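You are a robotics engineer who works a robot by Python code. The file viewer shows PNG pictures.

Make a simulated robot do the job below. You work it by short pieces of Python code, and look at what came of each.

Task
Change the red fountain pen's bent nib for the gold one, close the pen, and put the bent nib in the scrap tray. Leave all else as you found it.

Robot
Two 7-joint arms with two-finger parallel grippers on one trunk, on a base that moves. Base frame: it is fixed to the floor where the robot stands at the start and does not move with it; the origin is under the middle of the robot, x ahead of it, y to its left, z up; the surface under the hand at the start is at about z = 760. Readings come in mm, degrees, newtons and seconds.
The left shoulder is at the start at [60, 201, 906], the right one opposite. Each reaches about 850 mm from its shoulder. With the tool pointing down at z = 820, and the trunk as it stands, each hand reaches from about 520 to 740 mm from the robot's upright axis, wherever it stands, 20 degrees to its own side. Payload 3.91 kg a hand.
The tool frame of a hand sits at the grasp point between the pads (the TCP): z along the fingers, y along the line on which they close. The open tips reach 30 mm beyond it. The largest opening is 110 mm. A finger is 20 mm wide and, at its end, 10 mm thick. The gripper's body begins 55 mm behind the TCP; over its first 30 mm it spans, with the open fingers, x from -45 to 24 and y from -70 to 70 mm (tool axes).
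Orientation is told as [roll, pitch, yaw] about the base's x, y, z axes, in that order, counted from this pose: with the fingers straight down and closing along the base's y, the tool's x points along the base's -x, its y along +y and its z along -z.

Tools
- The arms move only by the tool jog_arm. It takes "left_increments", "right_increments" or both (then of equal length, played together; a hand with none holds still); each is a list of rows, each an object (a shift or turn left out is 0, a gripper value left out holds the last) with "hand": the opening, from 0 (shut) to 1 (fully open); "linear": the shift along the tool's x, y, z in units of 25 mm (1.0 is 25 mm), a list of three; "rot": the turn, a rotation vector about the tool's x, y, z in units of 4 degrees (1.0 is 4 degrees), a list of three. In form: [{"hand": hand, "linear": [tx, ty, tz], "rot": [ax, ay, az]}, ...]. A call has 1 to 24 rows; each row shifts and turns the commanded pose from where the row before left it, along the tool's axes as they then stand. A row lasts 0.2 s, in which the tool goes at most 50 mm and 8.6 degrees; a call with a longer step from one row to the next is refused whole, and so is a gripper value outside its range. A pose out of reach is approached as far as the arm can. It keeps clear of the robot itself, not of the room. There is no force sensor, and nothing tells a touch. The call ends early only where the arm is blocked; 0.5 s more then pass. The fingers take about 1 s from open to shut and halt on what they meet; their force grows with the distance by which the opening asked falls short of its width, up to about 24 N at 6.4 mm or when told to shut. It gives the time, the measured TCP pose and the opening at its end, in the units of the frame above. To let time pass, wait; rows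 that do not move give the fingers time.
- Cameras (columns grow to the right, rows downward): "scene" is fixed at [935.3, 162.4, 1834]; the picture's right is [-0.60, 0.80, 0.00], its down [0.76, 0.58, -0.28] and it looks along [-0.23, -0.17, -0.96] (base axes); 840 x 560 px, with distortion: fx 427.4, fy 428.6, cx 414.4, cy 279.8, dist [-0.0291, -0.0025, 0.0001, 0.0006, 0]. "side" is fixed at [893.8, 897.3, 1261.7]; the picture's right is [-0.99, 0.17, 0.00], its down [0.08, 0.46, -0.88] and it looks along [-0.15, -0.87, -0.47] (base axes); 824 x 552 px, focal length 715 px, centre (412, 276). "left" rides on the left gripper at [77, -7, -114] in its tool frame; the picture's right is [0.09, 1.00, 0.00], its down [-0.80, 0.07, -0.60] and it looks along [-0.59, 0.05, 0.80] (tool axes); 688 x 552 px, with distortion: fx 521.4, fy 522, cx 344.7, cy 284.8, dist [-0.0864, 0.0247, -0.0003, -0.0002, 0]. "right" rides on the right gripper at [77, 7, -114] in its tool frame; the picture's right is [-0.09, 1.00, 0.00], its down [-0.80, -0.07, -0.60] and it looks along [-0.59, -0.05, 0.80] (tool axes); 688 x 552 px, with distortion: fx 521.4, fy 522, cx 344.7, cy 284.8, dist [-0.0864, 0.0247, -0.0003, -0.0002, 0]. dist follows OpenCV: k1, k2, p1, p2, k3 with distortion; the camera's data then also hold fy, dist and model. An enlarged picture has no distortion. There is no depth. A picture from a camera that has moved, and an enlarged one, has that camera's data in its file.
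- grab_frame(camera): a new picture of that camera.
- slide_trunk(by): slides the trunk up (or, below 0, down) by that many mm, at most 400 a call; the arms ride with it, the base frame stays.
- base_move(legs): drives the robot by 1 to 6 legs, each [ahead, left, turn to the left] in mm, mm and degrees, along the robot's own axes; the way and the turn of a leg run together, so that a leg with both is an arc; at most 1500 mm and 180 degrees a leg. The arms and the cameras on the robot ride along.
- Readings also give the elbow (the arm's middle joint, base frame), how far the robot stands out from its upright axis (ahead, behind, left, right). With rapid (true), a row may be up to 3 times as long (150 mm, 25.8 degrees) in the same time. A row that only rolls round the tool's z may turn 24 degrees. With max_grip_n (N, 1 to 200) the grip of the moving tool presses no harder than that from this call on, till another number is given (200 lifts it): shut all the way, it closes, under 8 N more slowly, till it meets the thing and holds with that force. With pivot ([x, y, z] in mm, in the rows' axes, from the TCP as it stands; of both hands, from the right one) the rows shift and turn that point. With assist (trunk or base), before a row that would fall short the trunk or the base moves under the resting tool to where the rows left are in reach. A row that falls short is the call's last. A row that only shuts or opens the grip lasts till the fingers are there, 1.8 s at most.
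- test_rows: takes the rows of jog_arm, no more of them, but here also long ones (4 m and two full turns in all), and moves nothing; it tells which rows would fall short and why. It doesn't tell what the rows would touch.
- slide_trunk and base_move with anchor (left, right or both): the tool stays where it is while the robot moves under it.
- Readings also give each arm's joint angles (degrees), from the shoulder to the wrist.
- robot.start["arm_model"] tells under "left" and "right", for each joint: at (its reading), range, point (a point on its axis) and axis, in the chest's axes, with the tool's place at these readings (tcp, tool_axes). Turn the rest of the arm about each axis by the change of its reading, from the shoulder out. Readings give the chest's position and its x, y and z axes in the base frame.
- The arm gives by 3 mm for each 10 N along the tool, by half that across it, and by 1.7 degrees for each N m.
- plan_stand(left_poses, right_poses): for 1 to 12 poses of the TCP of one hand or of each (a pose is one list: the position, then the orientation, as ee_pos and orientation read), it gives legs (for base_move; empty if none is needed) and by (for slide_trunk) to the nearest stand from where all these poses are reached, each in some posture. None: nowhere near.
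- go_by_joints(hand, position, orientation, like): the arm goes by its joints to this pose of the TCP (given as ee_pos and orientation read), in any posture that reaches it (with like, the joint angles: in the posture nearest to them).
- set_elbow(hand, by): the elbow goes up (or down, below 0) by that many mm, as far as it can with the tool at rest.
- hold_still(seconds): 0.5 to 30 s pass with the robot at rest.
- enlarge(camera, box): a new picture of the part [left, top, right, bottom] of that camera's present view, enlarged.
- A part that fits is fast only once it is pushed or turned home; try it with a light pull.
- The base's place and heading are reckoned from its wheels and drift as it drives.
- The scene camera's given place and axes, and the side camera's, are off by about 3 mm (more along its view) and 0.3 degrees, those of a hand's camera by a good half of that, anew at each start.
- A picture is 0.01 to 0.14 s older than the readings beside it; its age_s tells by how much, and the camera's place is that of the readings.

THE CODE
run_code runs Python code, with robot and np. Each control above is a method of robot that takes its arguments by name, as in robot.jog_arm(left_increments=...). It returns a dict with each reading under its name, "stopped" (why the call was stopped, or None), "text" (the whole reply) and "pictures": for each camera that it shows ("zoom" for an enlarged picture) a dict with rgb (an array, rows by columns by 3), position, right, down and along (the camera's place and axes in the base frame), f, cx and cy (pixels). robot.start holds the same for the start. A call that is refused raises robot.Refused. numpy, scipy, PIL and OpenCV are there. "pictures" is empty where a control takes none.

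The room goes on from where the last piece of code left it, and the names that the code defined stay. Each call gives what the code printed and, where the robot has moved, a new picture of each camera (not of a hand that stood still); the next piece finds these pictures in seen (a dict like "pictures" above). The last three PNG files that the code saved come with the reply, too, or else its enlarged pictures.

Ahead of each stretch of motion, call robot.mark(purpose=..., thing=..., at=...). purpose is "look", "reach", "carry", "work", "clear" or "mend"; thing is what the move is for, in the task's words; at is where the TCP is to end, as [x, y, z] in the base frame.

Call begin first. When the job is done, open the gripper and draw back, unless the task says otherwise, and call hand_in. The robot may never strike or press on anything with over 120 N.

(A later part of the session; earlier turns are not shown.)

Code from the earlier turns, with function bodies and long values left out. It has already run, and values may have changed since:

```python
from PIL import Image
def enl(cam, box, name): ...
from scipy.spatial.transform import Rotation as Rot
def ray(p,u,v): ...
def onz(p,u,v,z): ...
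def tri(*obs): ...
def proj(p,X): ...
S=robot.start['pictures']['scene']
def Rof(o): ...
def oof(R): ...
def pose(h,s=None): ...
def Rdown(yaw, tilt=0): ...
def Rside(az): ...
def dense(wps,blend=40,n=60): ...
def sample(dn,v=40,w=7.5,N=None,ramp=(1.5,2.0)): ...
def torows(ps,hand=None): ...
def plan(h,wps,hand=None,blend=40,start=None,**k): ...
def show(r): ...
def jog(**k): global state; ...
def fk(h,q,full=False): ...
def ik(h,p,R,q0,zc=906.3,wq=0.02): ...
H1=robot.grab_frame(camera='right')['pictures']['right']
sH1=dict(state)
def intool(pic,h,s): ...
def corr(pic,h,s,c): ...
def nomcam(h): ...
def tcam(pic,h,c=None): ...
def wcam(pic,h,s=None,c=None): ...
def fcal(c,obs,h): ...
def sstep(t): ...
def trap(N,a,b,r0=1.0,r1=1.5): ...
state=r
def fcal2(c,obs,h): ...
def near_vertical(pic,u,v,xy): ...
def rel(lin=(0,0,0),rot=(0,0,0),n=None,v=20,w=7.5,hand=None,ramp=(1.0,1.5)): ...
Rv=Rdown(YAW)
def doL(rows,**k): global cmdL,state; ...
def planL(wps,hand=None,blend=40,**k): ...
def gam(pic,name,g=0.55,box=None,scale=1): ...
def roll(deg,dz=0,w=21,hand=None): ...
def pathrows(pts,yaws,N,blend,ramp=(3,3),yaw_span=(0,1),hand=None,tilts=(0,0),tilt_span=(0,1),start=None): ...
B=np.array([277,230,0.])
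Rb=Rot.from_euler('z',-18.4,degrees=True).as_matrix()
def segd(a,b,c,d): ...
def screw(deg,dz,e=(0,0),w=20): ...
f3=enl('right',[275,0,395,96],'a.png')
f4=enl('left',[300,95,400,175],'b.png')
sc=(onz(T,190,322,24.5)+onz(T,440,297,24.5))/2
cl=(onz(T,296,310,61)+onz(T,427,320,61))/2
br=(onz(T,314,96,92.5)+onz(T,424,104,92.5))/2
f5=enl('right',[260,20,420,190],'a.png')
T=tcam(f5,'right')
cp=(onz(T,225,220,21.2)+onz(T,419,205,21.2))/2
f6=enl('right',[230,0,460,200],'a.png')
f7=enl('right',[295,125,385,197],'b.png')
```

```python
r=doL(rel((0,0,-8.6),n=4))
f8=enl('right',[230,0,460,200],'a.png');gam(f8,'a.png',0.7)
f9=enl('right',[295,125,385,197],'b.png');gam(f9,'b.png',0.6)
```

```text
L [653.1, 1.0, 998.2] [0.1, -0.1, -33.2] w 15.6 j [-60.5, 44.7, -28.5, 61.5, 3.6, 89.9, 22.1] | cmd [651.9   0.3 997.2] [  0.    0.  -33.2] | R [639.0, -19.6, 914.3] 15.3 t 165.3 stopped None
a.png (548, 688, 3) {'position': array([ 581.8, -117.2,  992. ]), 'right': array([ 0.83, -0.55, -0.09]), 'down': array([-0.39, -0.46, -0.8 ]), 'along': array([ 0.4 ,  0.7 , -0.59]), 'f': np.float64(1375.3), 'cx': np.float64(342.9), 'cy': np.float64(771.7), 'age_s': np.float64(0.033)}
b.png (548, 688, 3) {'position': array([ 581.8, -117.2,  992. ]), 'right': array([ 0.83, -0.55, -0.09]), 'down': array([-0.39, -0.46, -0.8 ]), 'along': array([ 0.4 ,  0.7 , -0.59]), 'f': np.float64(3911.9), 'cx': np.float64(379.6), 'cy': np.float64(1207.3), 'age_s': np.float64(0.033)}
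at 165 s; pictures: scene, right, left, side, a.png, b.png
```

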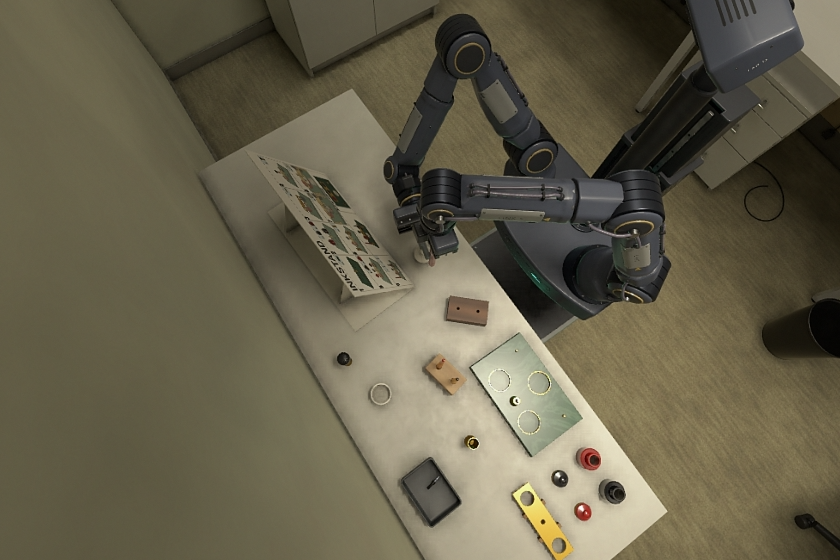

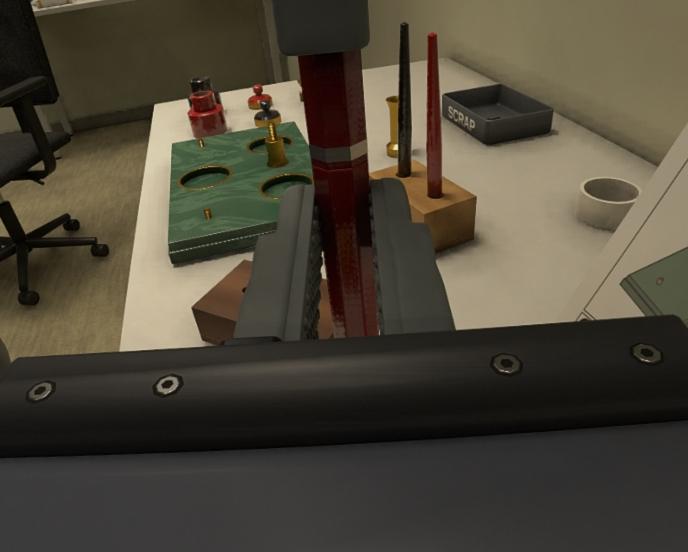

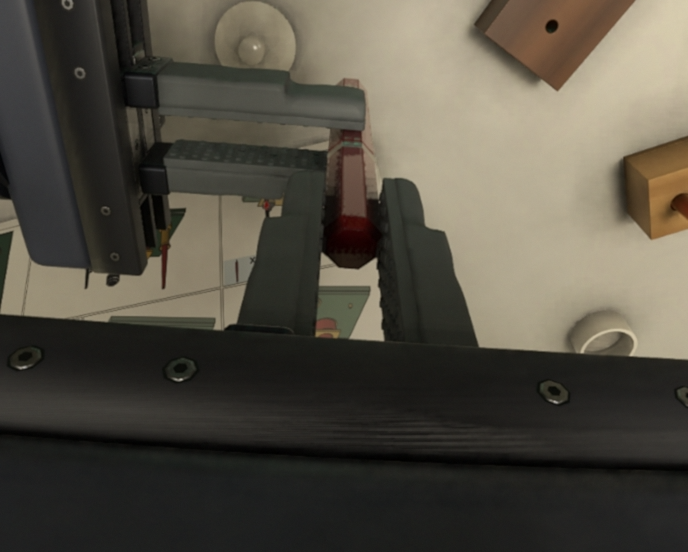

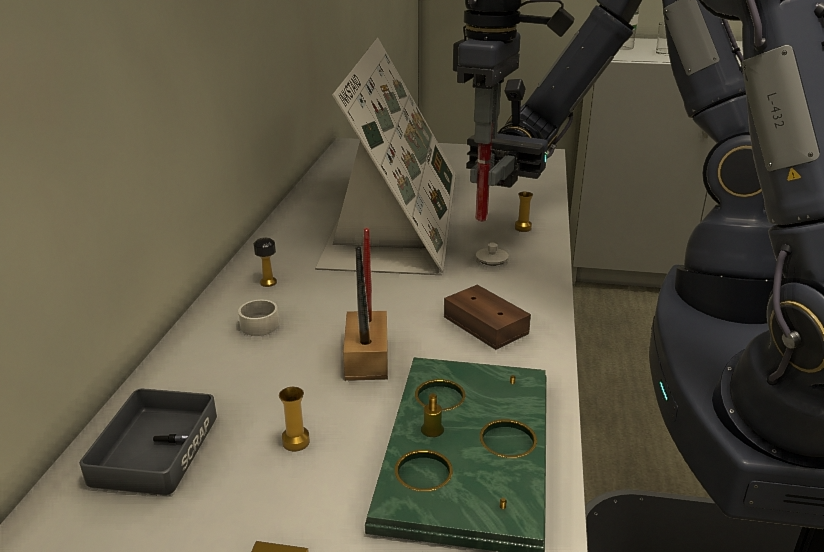

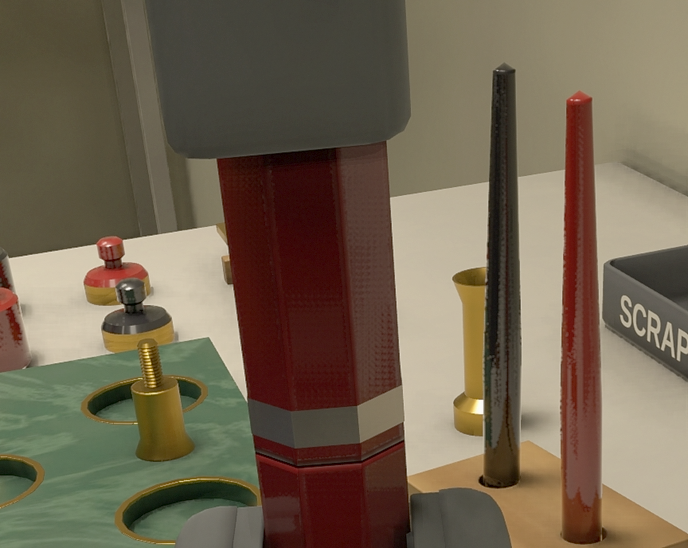

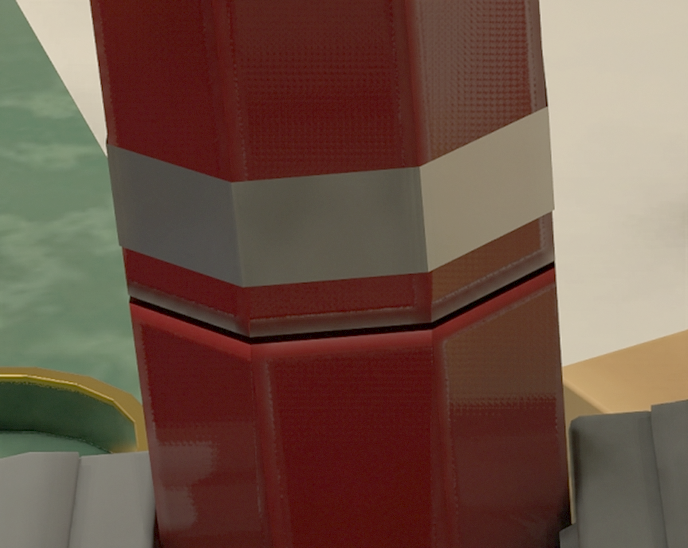

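```python
robot.mark(purpose="clear",thing="pen's cap",at=[620,110,1060])
r=doL([dict(hand=0.4)]+planL([((651.9,0.3,1062),Rv),((620,110,1062),Rv)],blend=25,v=30,ramp=(2,3),hand=0.4))
f10=enl('right',[295,125,385,197],'b.png');gam(f10,'b.png',0.6)
pr,Rr=pose('right');print(pr,Rr[:,2],Rr[:,0])
R0=Rside(56.6);p0=np.array([638.6,-19.8,914.8]);R1=Rdown(62.7);p1=np.array([495.5,-268,850.])
rv=Rot.from_matrix(R1@R0.T).as_rotvec();ang=np.linalg.norm(rv);ax=rv/ang
if ax[2]<0: ax=-ax;ang=2*np.pi-ang
print(np.degrees(ang),ax)
N=24;k=np.arange(N+1);f=trap(N,0,N,1.6,2.2);fxy=sstep(k/21);fz=sstep((k-16)/8)
psR=[(np.r_[p0[:2]+(p1[:2]-p0[:2])*fxy[i],p0[2]+(p1[2]-p0[2])*fz[i]],Rot.from_rotvec(ax*ang*f[i]).as_matrix()@R0) for i in k]
rowsR=torows(psR);print(max(np.linalg.norm(r_['rot'])*4 for r_ in rowsR))
q=np.array(state['right_joint angles']);fun=(np.array([540,-148,760.]),np.array([540,-148,826.]))
n_=np.array([0.944,-0.329,0])
for p,R in psR[::2]:
    for _ in range(2): q,e=ik('right',Rb.T@(p-B),Rb.T@R,q)
    pts=(fk('right',q,True)[2]+[0,0,905])@Rb.T+B
    parts={'pen':(p+R@[-63,0,24.5],p+R@[76,0,24.5]),'body':(p+R@[-20,-70,-60],p+R@[-20,70,-60]),'wrist':(p+R@[0,0,-60],p+R@[0,0,-205])}
    w=pts[5];cardn=672+(w[2]-770)*144/260
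    print(p.round(0),q.round(0),round(e,1),{k_:int(segd(*v,*fun)) for k_,v in parts.items()},'wrist to card',int((cardn-w@n_)*0.87))
print(robot.test_rows(right_increments=rowsR)['text'])
print(robot.test_rows(right_increments=torows([psR[0],psR[6],psR[12],psR[18],psR[24],(np.array([495.5,-268,792.]),R1)]))['text'])
```

```text
L [620.4, 111.4, 1063.0] [0.1, -0.1, -33.2] w 43.8 j [-67.9, 24.8, -32.1, 75.5, -3.2, 95.2, 22.1] | cmd [ 620.  110. 1062.] [  0.    0.  -33.2] | R [640.0, -18.8, 913.7] 15.3 t 168.2 stopped None
b.png (548, 688, 3) {'position': array([ 581.8, -116.8,  991.5]), 'right': array([ 0.83, -0.55, -0.09]), 'down': array([-0.38, -0.46, -0.8 ]), 'along': array([ 0.4 ,  0.7 , -0.59]), 'f': np.float64(3911.9), 'cx': np.float64(379.6), 'cy': np.float64(1207.3), 'age_s': np.float64(0.044)}
[640.  -18.8 913.7] [ 0.55  0.84 -0.  ] [-0.  0.  1.]
184.31233229675968 [-0.36 -0.61  0.71]
8.339924538314943
[639. -20. 915.] [ 17.  26.  -3. 119.  76.  77.  31.] 0.0 {'pen': 187, 'body': 122, 'wrist': 89} wrist to card 168
[635. -26. 915.] [ 18.  28.  -3. 113.  69.  82.  28.] 0.0 {'pen': 181, 'body': 111, 'wrist': 94} wrist to card 148
[625. -43. 915.] [ 19.  31.  -2. 104.  58.  91.  22.] 0.0 {'pen': 166, 'body': 78, 'wrist': 108} wrist to card 118
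[610. -69. 915.] [20. 33. -1. 95. 47. 99. 15.] 0.0 {'pen': 143, 'body': 49, 'wrist': 117} wrist to card 97
[ 592. -100.  915.] [ 21.  35.  -0.  87.  36. 107.   5.] 0.0 {'pen': 114, 'body': 55, 'wrist': 118} wrist to card 86
[ 572. -135.  915.] [ 26.  35.   7.  80.  22. 112.  -5.] 0.0 {'pen': 86, 'body': 89, 'wrist': 126} wrist to card 85
[ 552. -170.  915.] [ 47.  38.  42.  78.  -0. 112.  -4.] 5.9 {'pen': 69, 'body': 126, 'wrist': 141} wrist to card 101
[ 533. -204.  915.] [ 24.  29.   5.  77.  -0. 112. -37.] 7.2 {'pen': 69, 'body': 152, 'wrist': 159} wrist to card 122
[ 516. -232.  915.] [ 26.  26.   7.  77. -10. 109. -52.] 0.0 {'pen': 77, 'body': 169, 'wrist': 176} wrist to card 144
[ 503. -254.  905.] [ 28.  21.   8.  82. -17.  99. -66.] 0.0 {'pen': 80, 'body': 171, 'wrist': 183} wrist to card 173
[ 496. -266.  882.] [ 30.  16.  10.  91. -21.  85. -78.] 0.0 {'pen': 75, 'body': 158, 'wrist': 174} wrist to card 200
[ 496. -268.  860.] [ 32.  11.  10. 101. -23.  68. -89.] 0.0 {'pen': 67, 'body': 142, 'wrist': 159} wrist to card 227
[ 496. -268.  850.] [ 34.   9.  10. 105. -23.  60. -94.] 0.0 {'pen': 65, 'body': 136, 'wrist': 153} wrist to card 238
every row is in reach
every row is in reach
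at 168 s; pictures: scene, right, left, side, b.png
```

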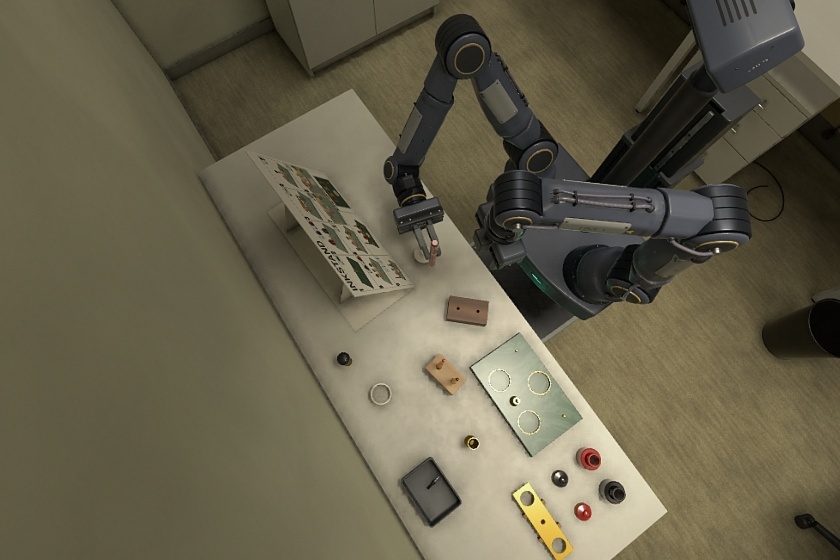

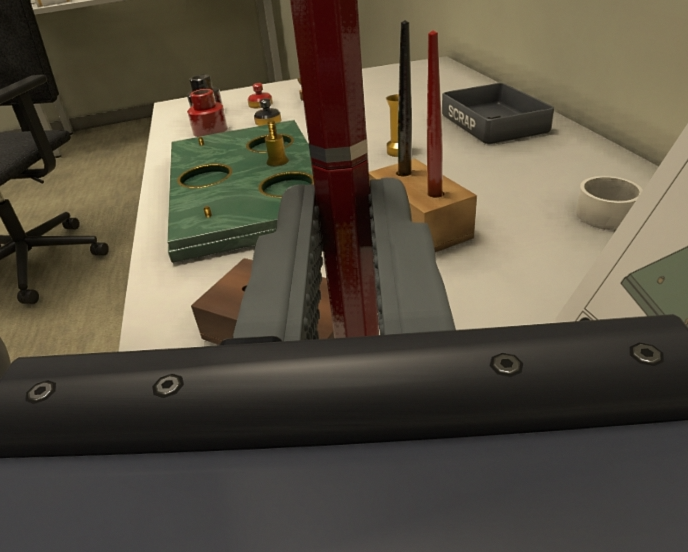

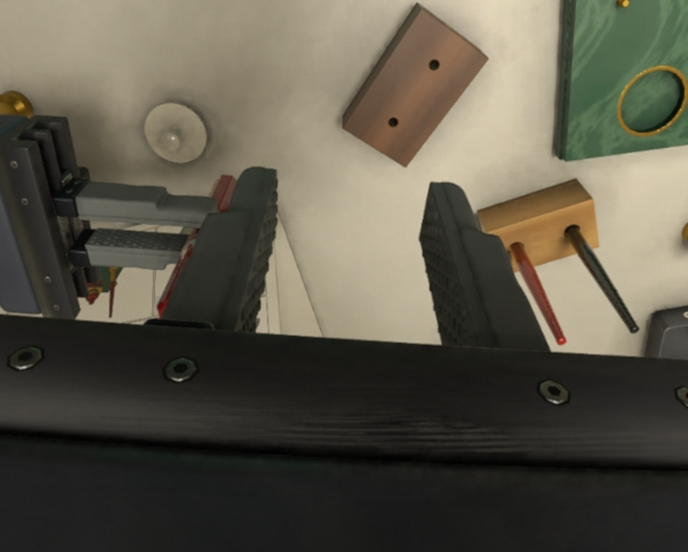

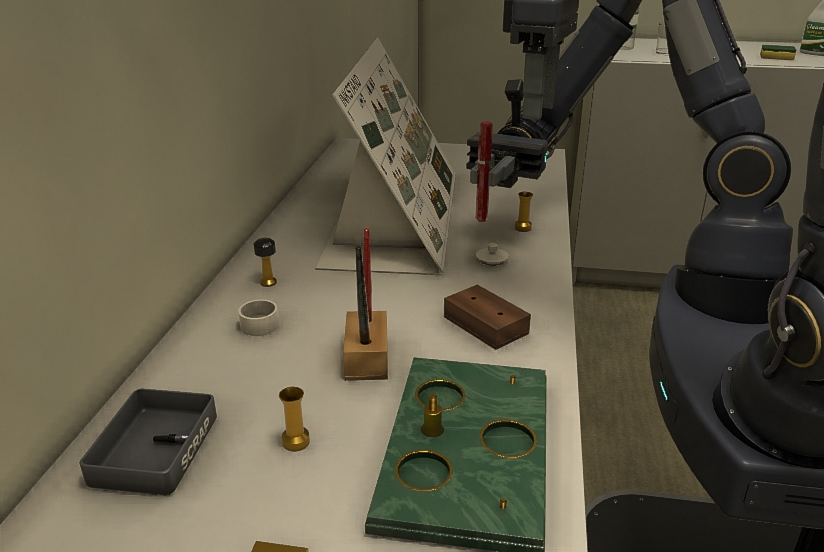

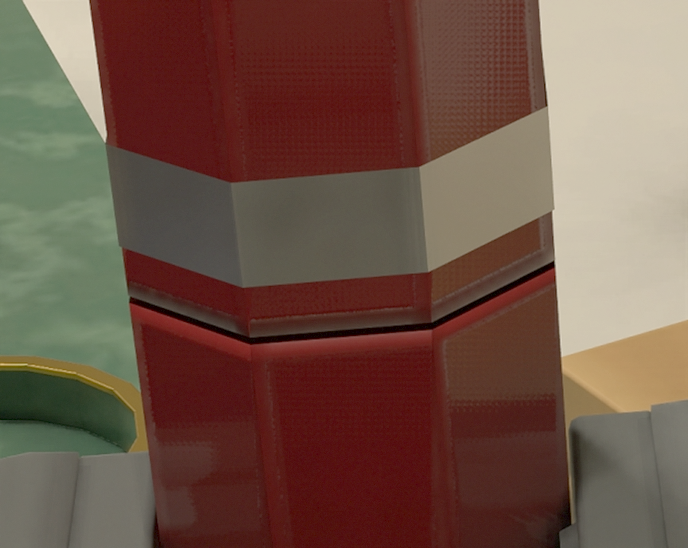

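```python
q0=np.array(state['right_joint angles']);q1=np.array([31,15,10,95,-21,80,-90.])
for _ in range(3): q1,e=ik('right',Rb.T@(np.array([495.5,-268,870])-B),Rb.T@R1,q1)
def Rj(t): return Rb@fk('right',q0+(q1-q0)*t)[1]
def Rs(t): return Rot.from_rotvec(ax*ang*t).as_matrix()@R0
def Rmix(t,a):
    d=Rot.from_matrix(Rs(t).T@Rj(t)).as_rotvec();d0=Rot.from_matrix(Rs(0).T@Rj(0)).as_rotvec();d1=Rot.from_matrix(Rs(1).T@Rj(1)).as_rotvec()
    return Rs(t)@Rot.from_rotvec(a*(d-d0*(1-t)-d1*t)).as_matrix()
def boxpts():
    g=np.meshgrid(np.linspace(-45,24,4),np.linspace(-70,70,9),np.linspace(-115,-55,4));return np.stack([x.ravel() for x in g],1)
BX=boxpts()
for a_ in (0.5,0.8):
    ts=np.linspace(0,1,200);RR=Rot.from_matrix([Rmix(t,a_) for t in ts]);L=np.r_[0,np.cumsum(np.degrees((RR[:-1].inv()*RR[1:]).magnitude()))]
    f=trap(N,0,N,1.3,1.8);tt=np.interp(f*L[-1],L,ts)
    fxy=sstep(k/22);zz=914.8+28*sstep(k/7)+(870-942.8)*sstep((k-14)/10)
    psR=[(np.r_[p0[:2]+(p1[:2]-p0[:2])*fxy[i],zz[i]],Rmix(tt[i],a_)) for i in k]
    rowsR=torows(psR);print(a_,'len',L[-1],'max',max(np.linalg.norm(r_['rot'])*4 for r_ in rowsR))
    q=q0.copy();o=[]
    for p,R in psR:
        for _ in range(2): q,e=ik('right',Rb.T@(p-B),Rb.T@R,q)
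        w=p+R@[0,0,-205];cardn=672+(w[2]-770)*144/260
        o.append([q[5],e,np.min(np.linalg.norm(p+BX@R.T-fun[1],axis=1)),segd(p+R@[-63,0,24.5],p+R@[76,0,24.5],*fun),(cardn-w@n_)*0.87])
    o=np.array(o);print('j6 max',o[:,0].max(),'err',o[:,1].max(),'body-funnel',o[:,2].min(),'pen-funnel',o[:,3].min(),'wrist-card',o[:,4].min())
    if a_==0.5: keep=(psR,rowsR)
psR,rowsR=keep
print(robot.test_rows(right_increments=rowsR)['text'])
```

```text
0.5 len 187.09789209186744 max 8.333928619442307
j6 max 105.62593841498052 err 2.1719111526979338e-07 body-funnel 50.89110172124996 pen-funnel 68.71651468361607 wrist-card 143.47381666585792
0.8 len 191.40548834168513 max 8.525637793540051
j6 max 97.69280863082564 err 1.6905214042500416e-07 body-funnel 54.49932635525391 pen-funnel 68.71651468361607 wrist-card 162.46064761996
every row is in reach
at 168 s; pictures: scene, side
```

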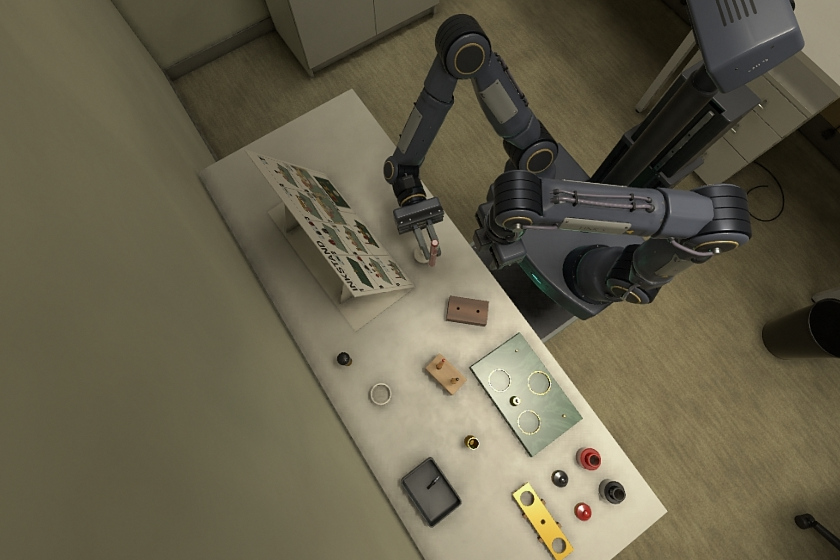

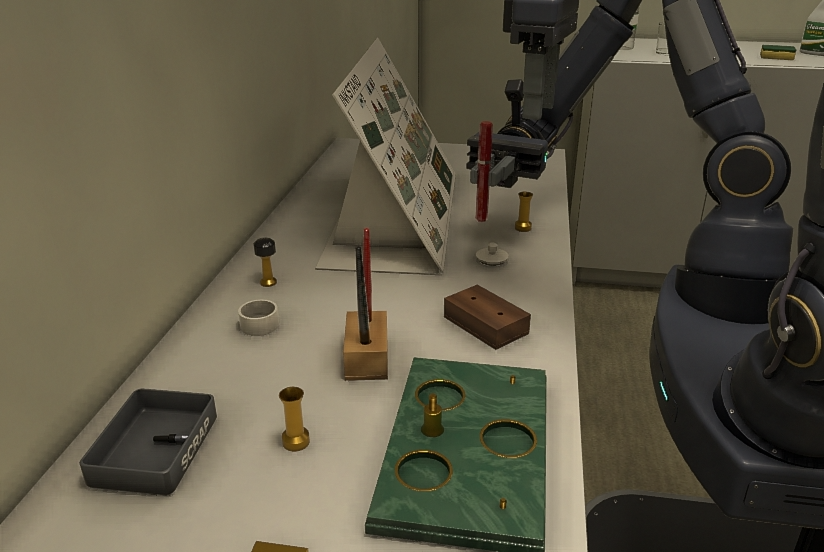

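```python
robot.mark(purpose="carry",thing="red fountain pen, back to its place",at=[495.5,-268,793])
r=jog(right_increments=rowsR)
cmdR=psR[-1]
Rh=robot.grab_frame(camera='right')['pictures']['right']
```

```text
left [620.4, 110.9, 1062.8] [0.1, 0.0, -33.2] w 43.8 j [-67.8, 25.0, -32.1, 75.4, -3.1, 95.3, 22.1] elb [441.7, 369.0, 1239.5]
right [495.7, -267.4, 870.1] [0.0, 0.0, 62.8] w 15.3 j [28.1, 6.5, 5.3, 103.5, -21.2, 63.4, -95.8] elb [264.0, -114.5, 1216.8]
t 173.2 stopped None base [278.3, 231.3, -18.2] chest [277.1, 230.0, 906.7]
at 173 s; pictures: scene, right, side
```

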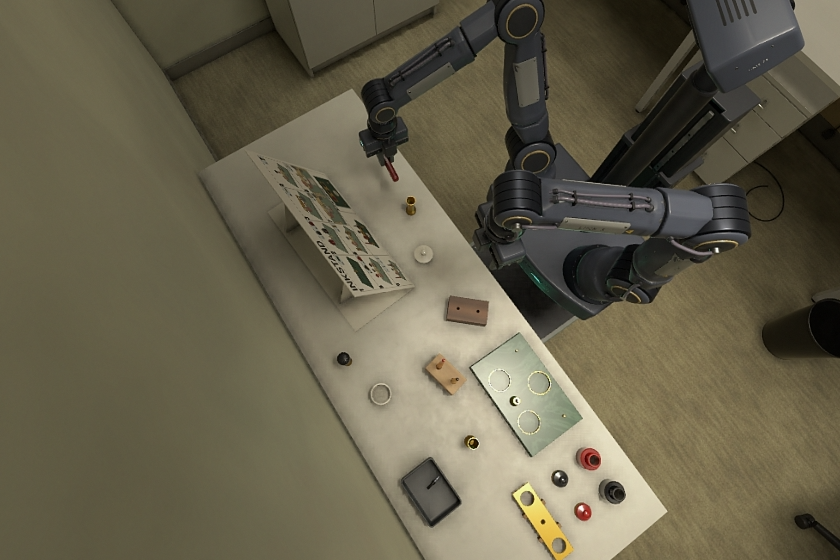

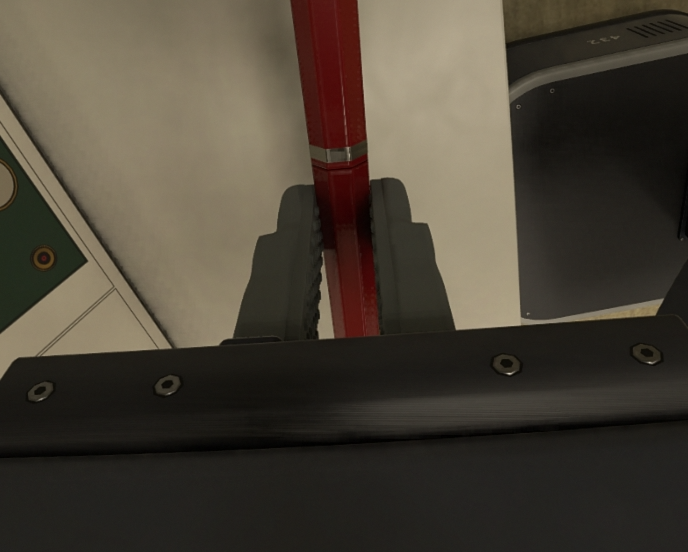

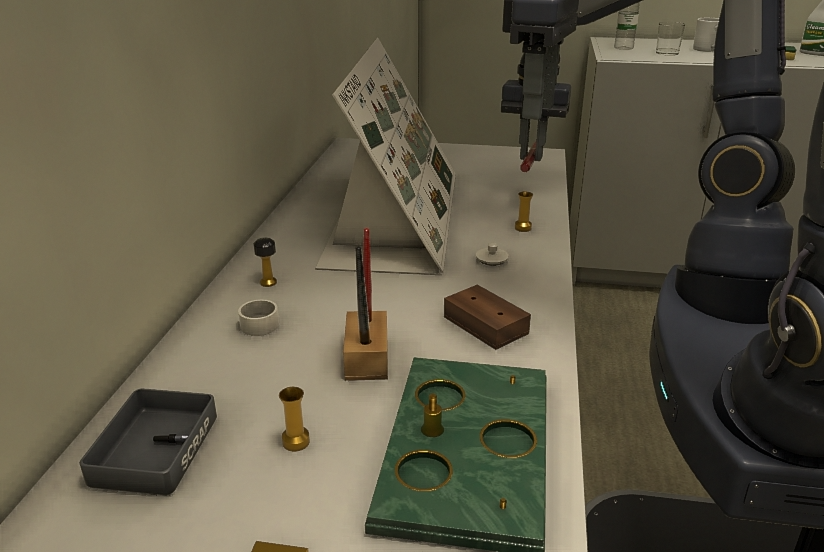

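```python
Wn=wcam(Rh,'right');Wo=wcam(H1,'right',sH1)
d1=onz(Wn,88,263,780)-onz(Wo,65,291,780);print('card corner drift',d1)
for W,pts in((Wo,((499,10),(521,300))),(Wn,((503,10),(521,310)))):
    a,b=[onz(W,u,v,760) for u,v in pts];print(a@n_,b@n_)
tgt=np.r_[np.array([485.0,-271.5])+d1[:2],793.0];print(tgt)
r=jog(right_increments=plan('right',[((tgt[0],tgt[1],830),R1),(tgt,R1)],start=cmdR,blend=20,v=18,ramp=(2,5)))
cmdR=(tgt,R1)
p1_=enl('right',[230,60,460,244],'a.png')
p2_=enl('side',[490,160,570,215],'b.png')
```

```text
card corner drift [10.52  5.73  0.  ]
475.9218396719811 475.2227590184248
484.13021620986376 482.544673641148
[ 495.52 -265.77  793.  ]
left [620.3, 110.9, 1062.9] [0.1, 0.0, -33.2] w 43.8 j [-67.8, 24.9, -32.1, 75.4, -3.1, 95.3, 22.1] elb [440.2, 366.7, 1239.6]
right [494.8, -266.2, 793.6] [-0.2, 0.1, 62.8] w 15.3 j [29.8, 13.7, 3.0, 109.8, -24.5, 49.4, -93.4] elb [287.8, -140.5, 1197.7]
t 175.1 stopped None base [278.3, 231.3, -18.2] chest [277.1, 230.0, 906.7]
a.png (548, 688, 3) {'position': array([ 451.8, -331.1,  907.1]), 'right': array([-0.84,  0.53, -0.  ]), 'down': array([0.43, 0.68, 0.59]), 'along': array([ 0.32,  0.5 , -0.8 ]), 'f': np.float64(1518.2), 'cx': np.float64(342.9), 'cy': np.float64(666.5), 'age_s': np.float64(0.046)}
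b.png (552, 824, 3) {'position': array([ 893.8,  897.3, 1261.7]), 'right': array([-0.99,  0.17,  0.  ]), 'down': array([ 0.08,  0.46, -0.88]), 'along': array([-0.15, -0.87, -0.47]), 'f': np.float64(7176.5), 'cx': np.float64(-772.3), 'cy': np.float64(1164.2), 'age_s': np.float64(0.048)}
at 175 s; pictures: scene, right, side, a.png, b.png
```

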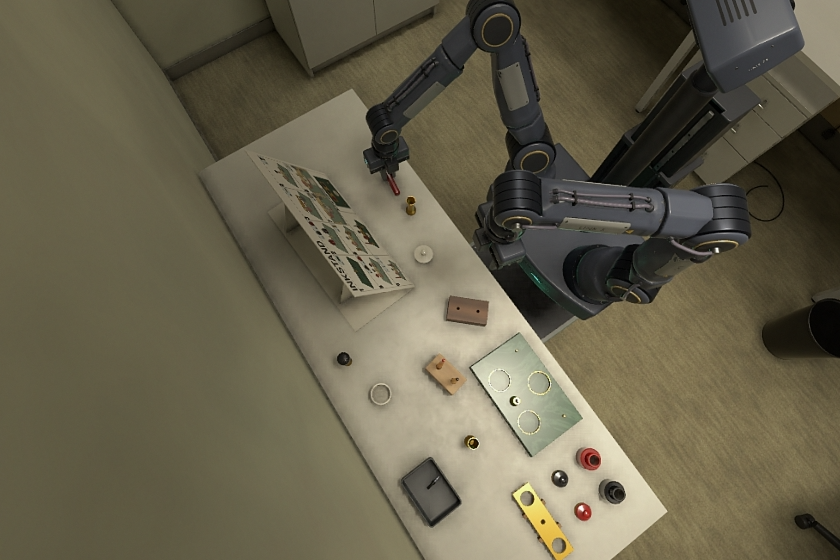

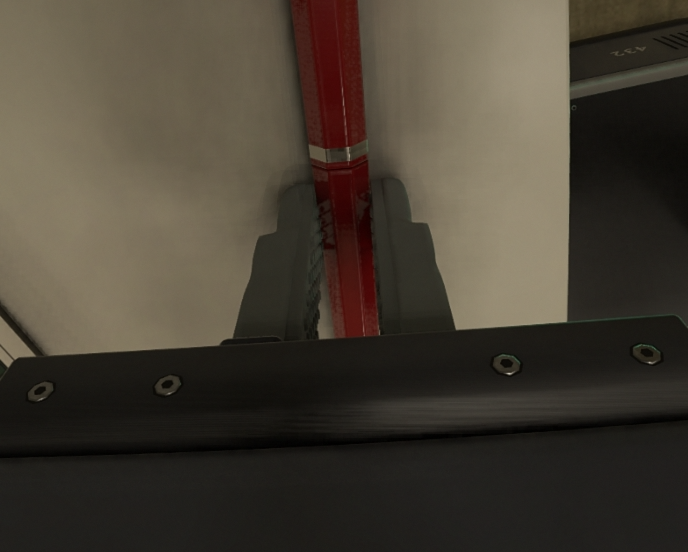

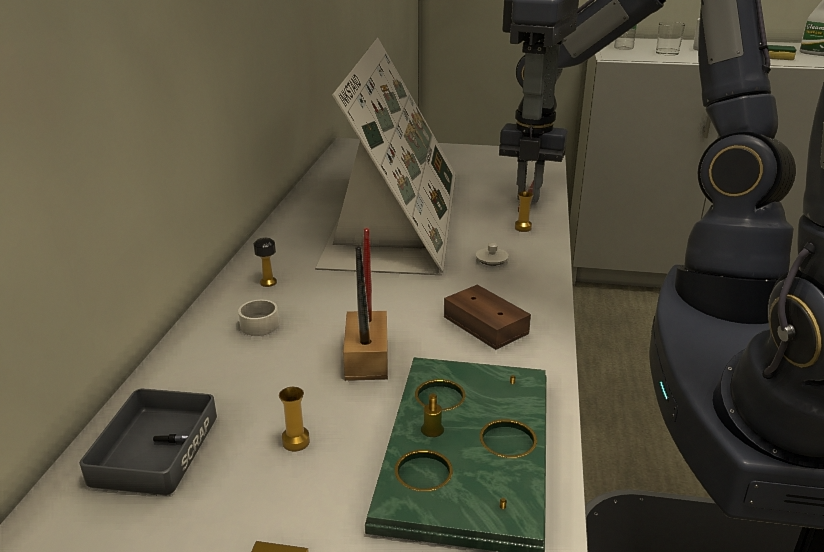

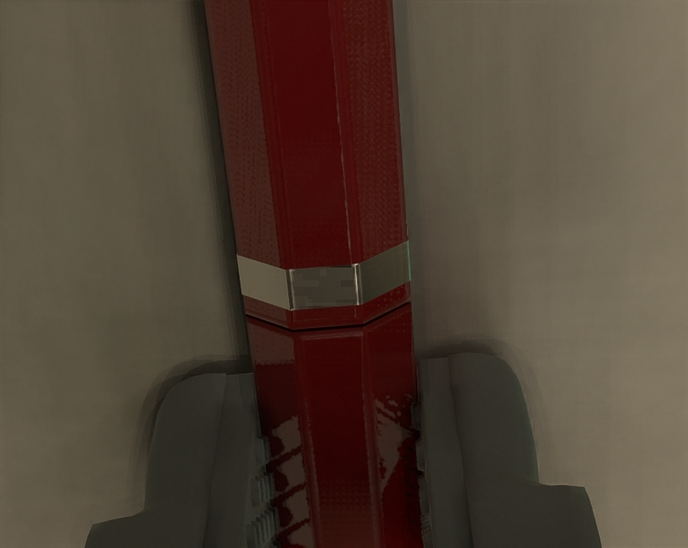

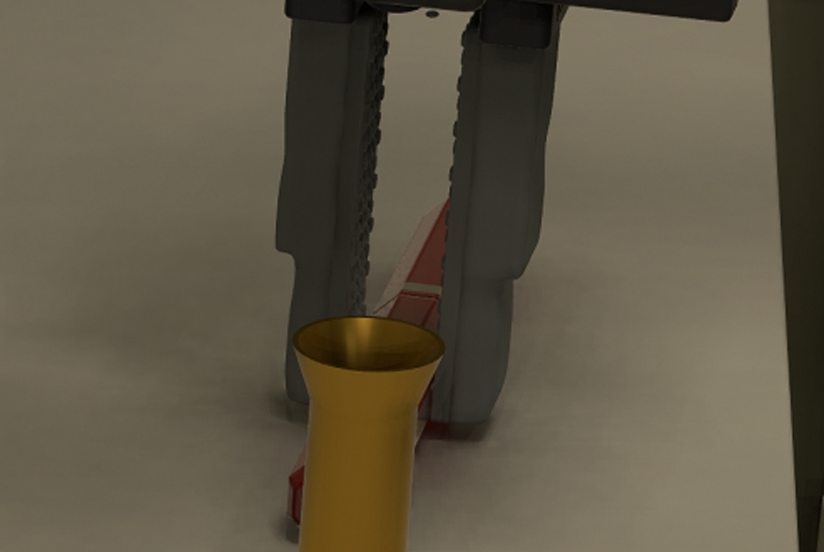

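```python
robot.mark(purpose="clear",thing="red fountain pen",at=[450,-300,930])
rows=[dict(hand=0.45)]+plan('right',[((tgt[0],tgt[1],870),R1),((450,-300,930),R1)],start=cmdR,blend=35,v=28,ramp=(2.5,3),hand=0.45)
r=jog(right_increments=rows)
fin1=enl("scene",[350,140,440,220],"a.png")
fin2=enl("scene",[385,445,485,535],"b.png");gam(fin2,'b.png',0.7)
now=robot.grab_frame(camera='scene')['pictures']['scene']['rgb']
Image.fromarray(np.hstack([S['rgb'][120:,230:680],now[120:,230:680]])).save('c.png')
```

```text
left [621.8, 111.3, 1062.6] [0.1, 0.0, -33.2] w 43.8 j [-67.7, 25.0, -32.1, 75.4, -3.1, 95.3, 22.0] elb [441.5, 368.3, 1238.3]
right [450.5, -299.6, 929.8] [-0.2, 0.0, 62.8] w 49.4 j [31.1, 0.1, 1.9, 96.8, -18.0, 73.4, -106.8] elb [231.3, -88.9, 1223.3]
t 177.9 stopped None base [278.3, 231.3, -18.2] chest [277.0, 230.0, 906.7]
a.png (564, 840, 3) {'position': array([ 935.3,  162.4, 1834. ]), 'right': array([-0.6,  0.8,  0. ]), 'down': array([ 0.76,  0.58, -0.28]), 'along': array([-0.23, -0.17, -0.96]), 'f': np.float64(3003.6), 'cx': np.float64(557.2), 'cy': np.float64(983.3), 'age_s': np.float64(0.043)}
b.png (564, 840, 3) {'position': array([ 935.3,  162.4, 1834. ]), 'right': array([-0.6,  0.8,  0. ]), 'down': array([ 0.76,  0.58, -0.28]), 'along': array([-0.23, -0.17, -0.96]), 'f': np.float64(2621.5), 'cx': np.float64(292.7), 'cy': np.float64(-1014.7), 'age_s': np.float64(0.043)}
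at 178 s; pictures: scene, right, side, a.png, b.png, c.png
```

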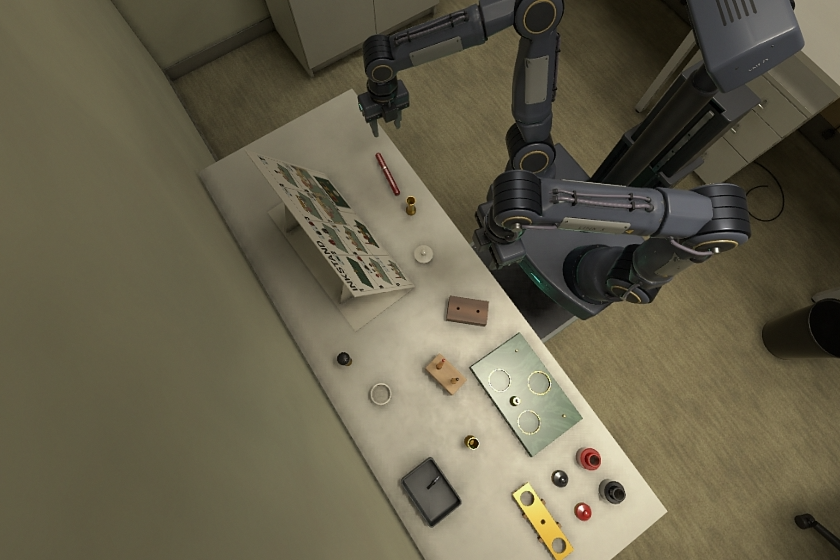

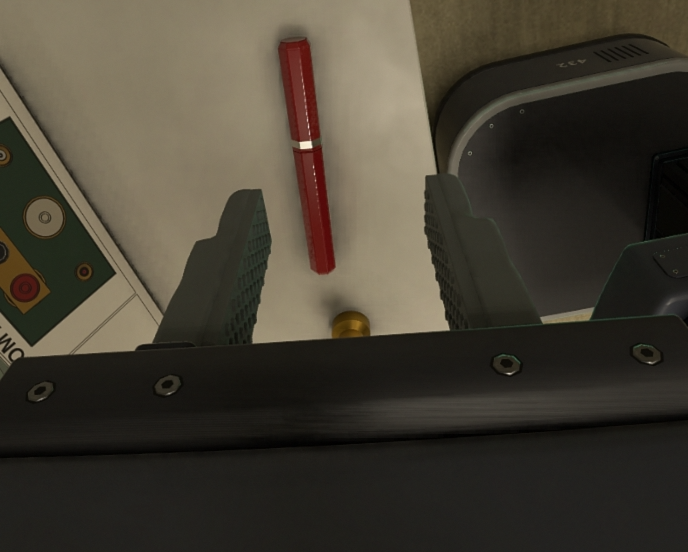

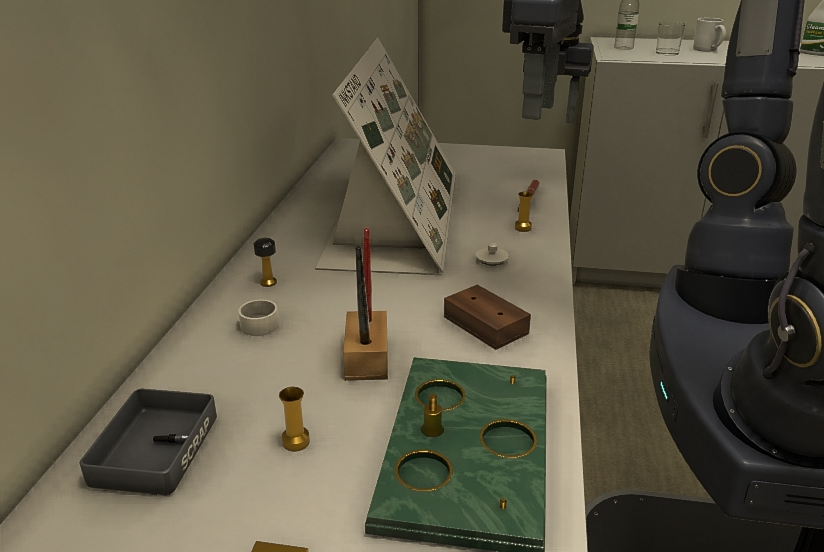

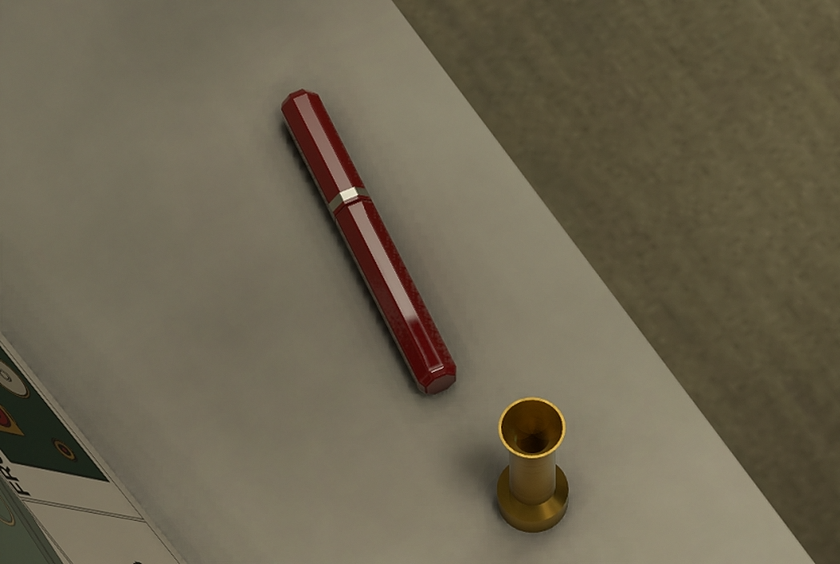

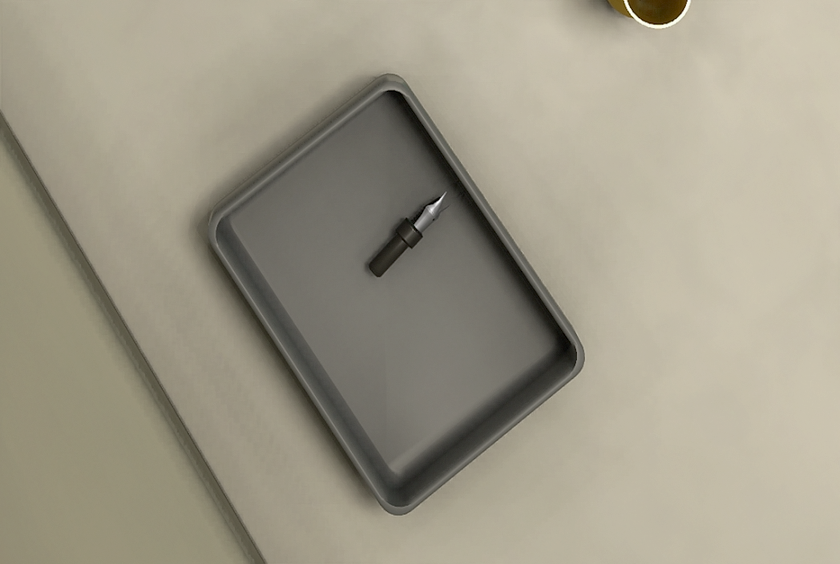

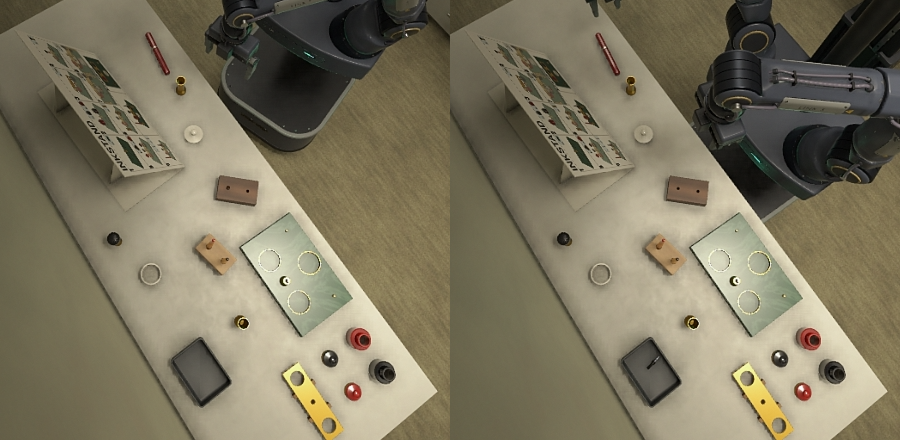

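Request:
hand_in()

```text
Handed in.
```

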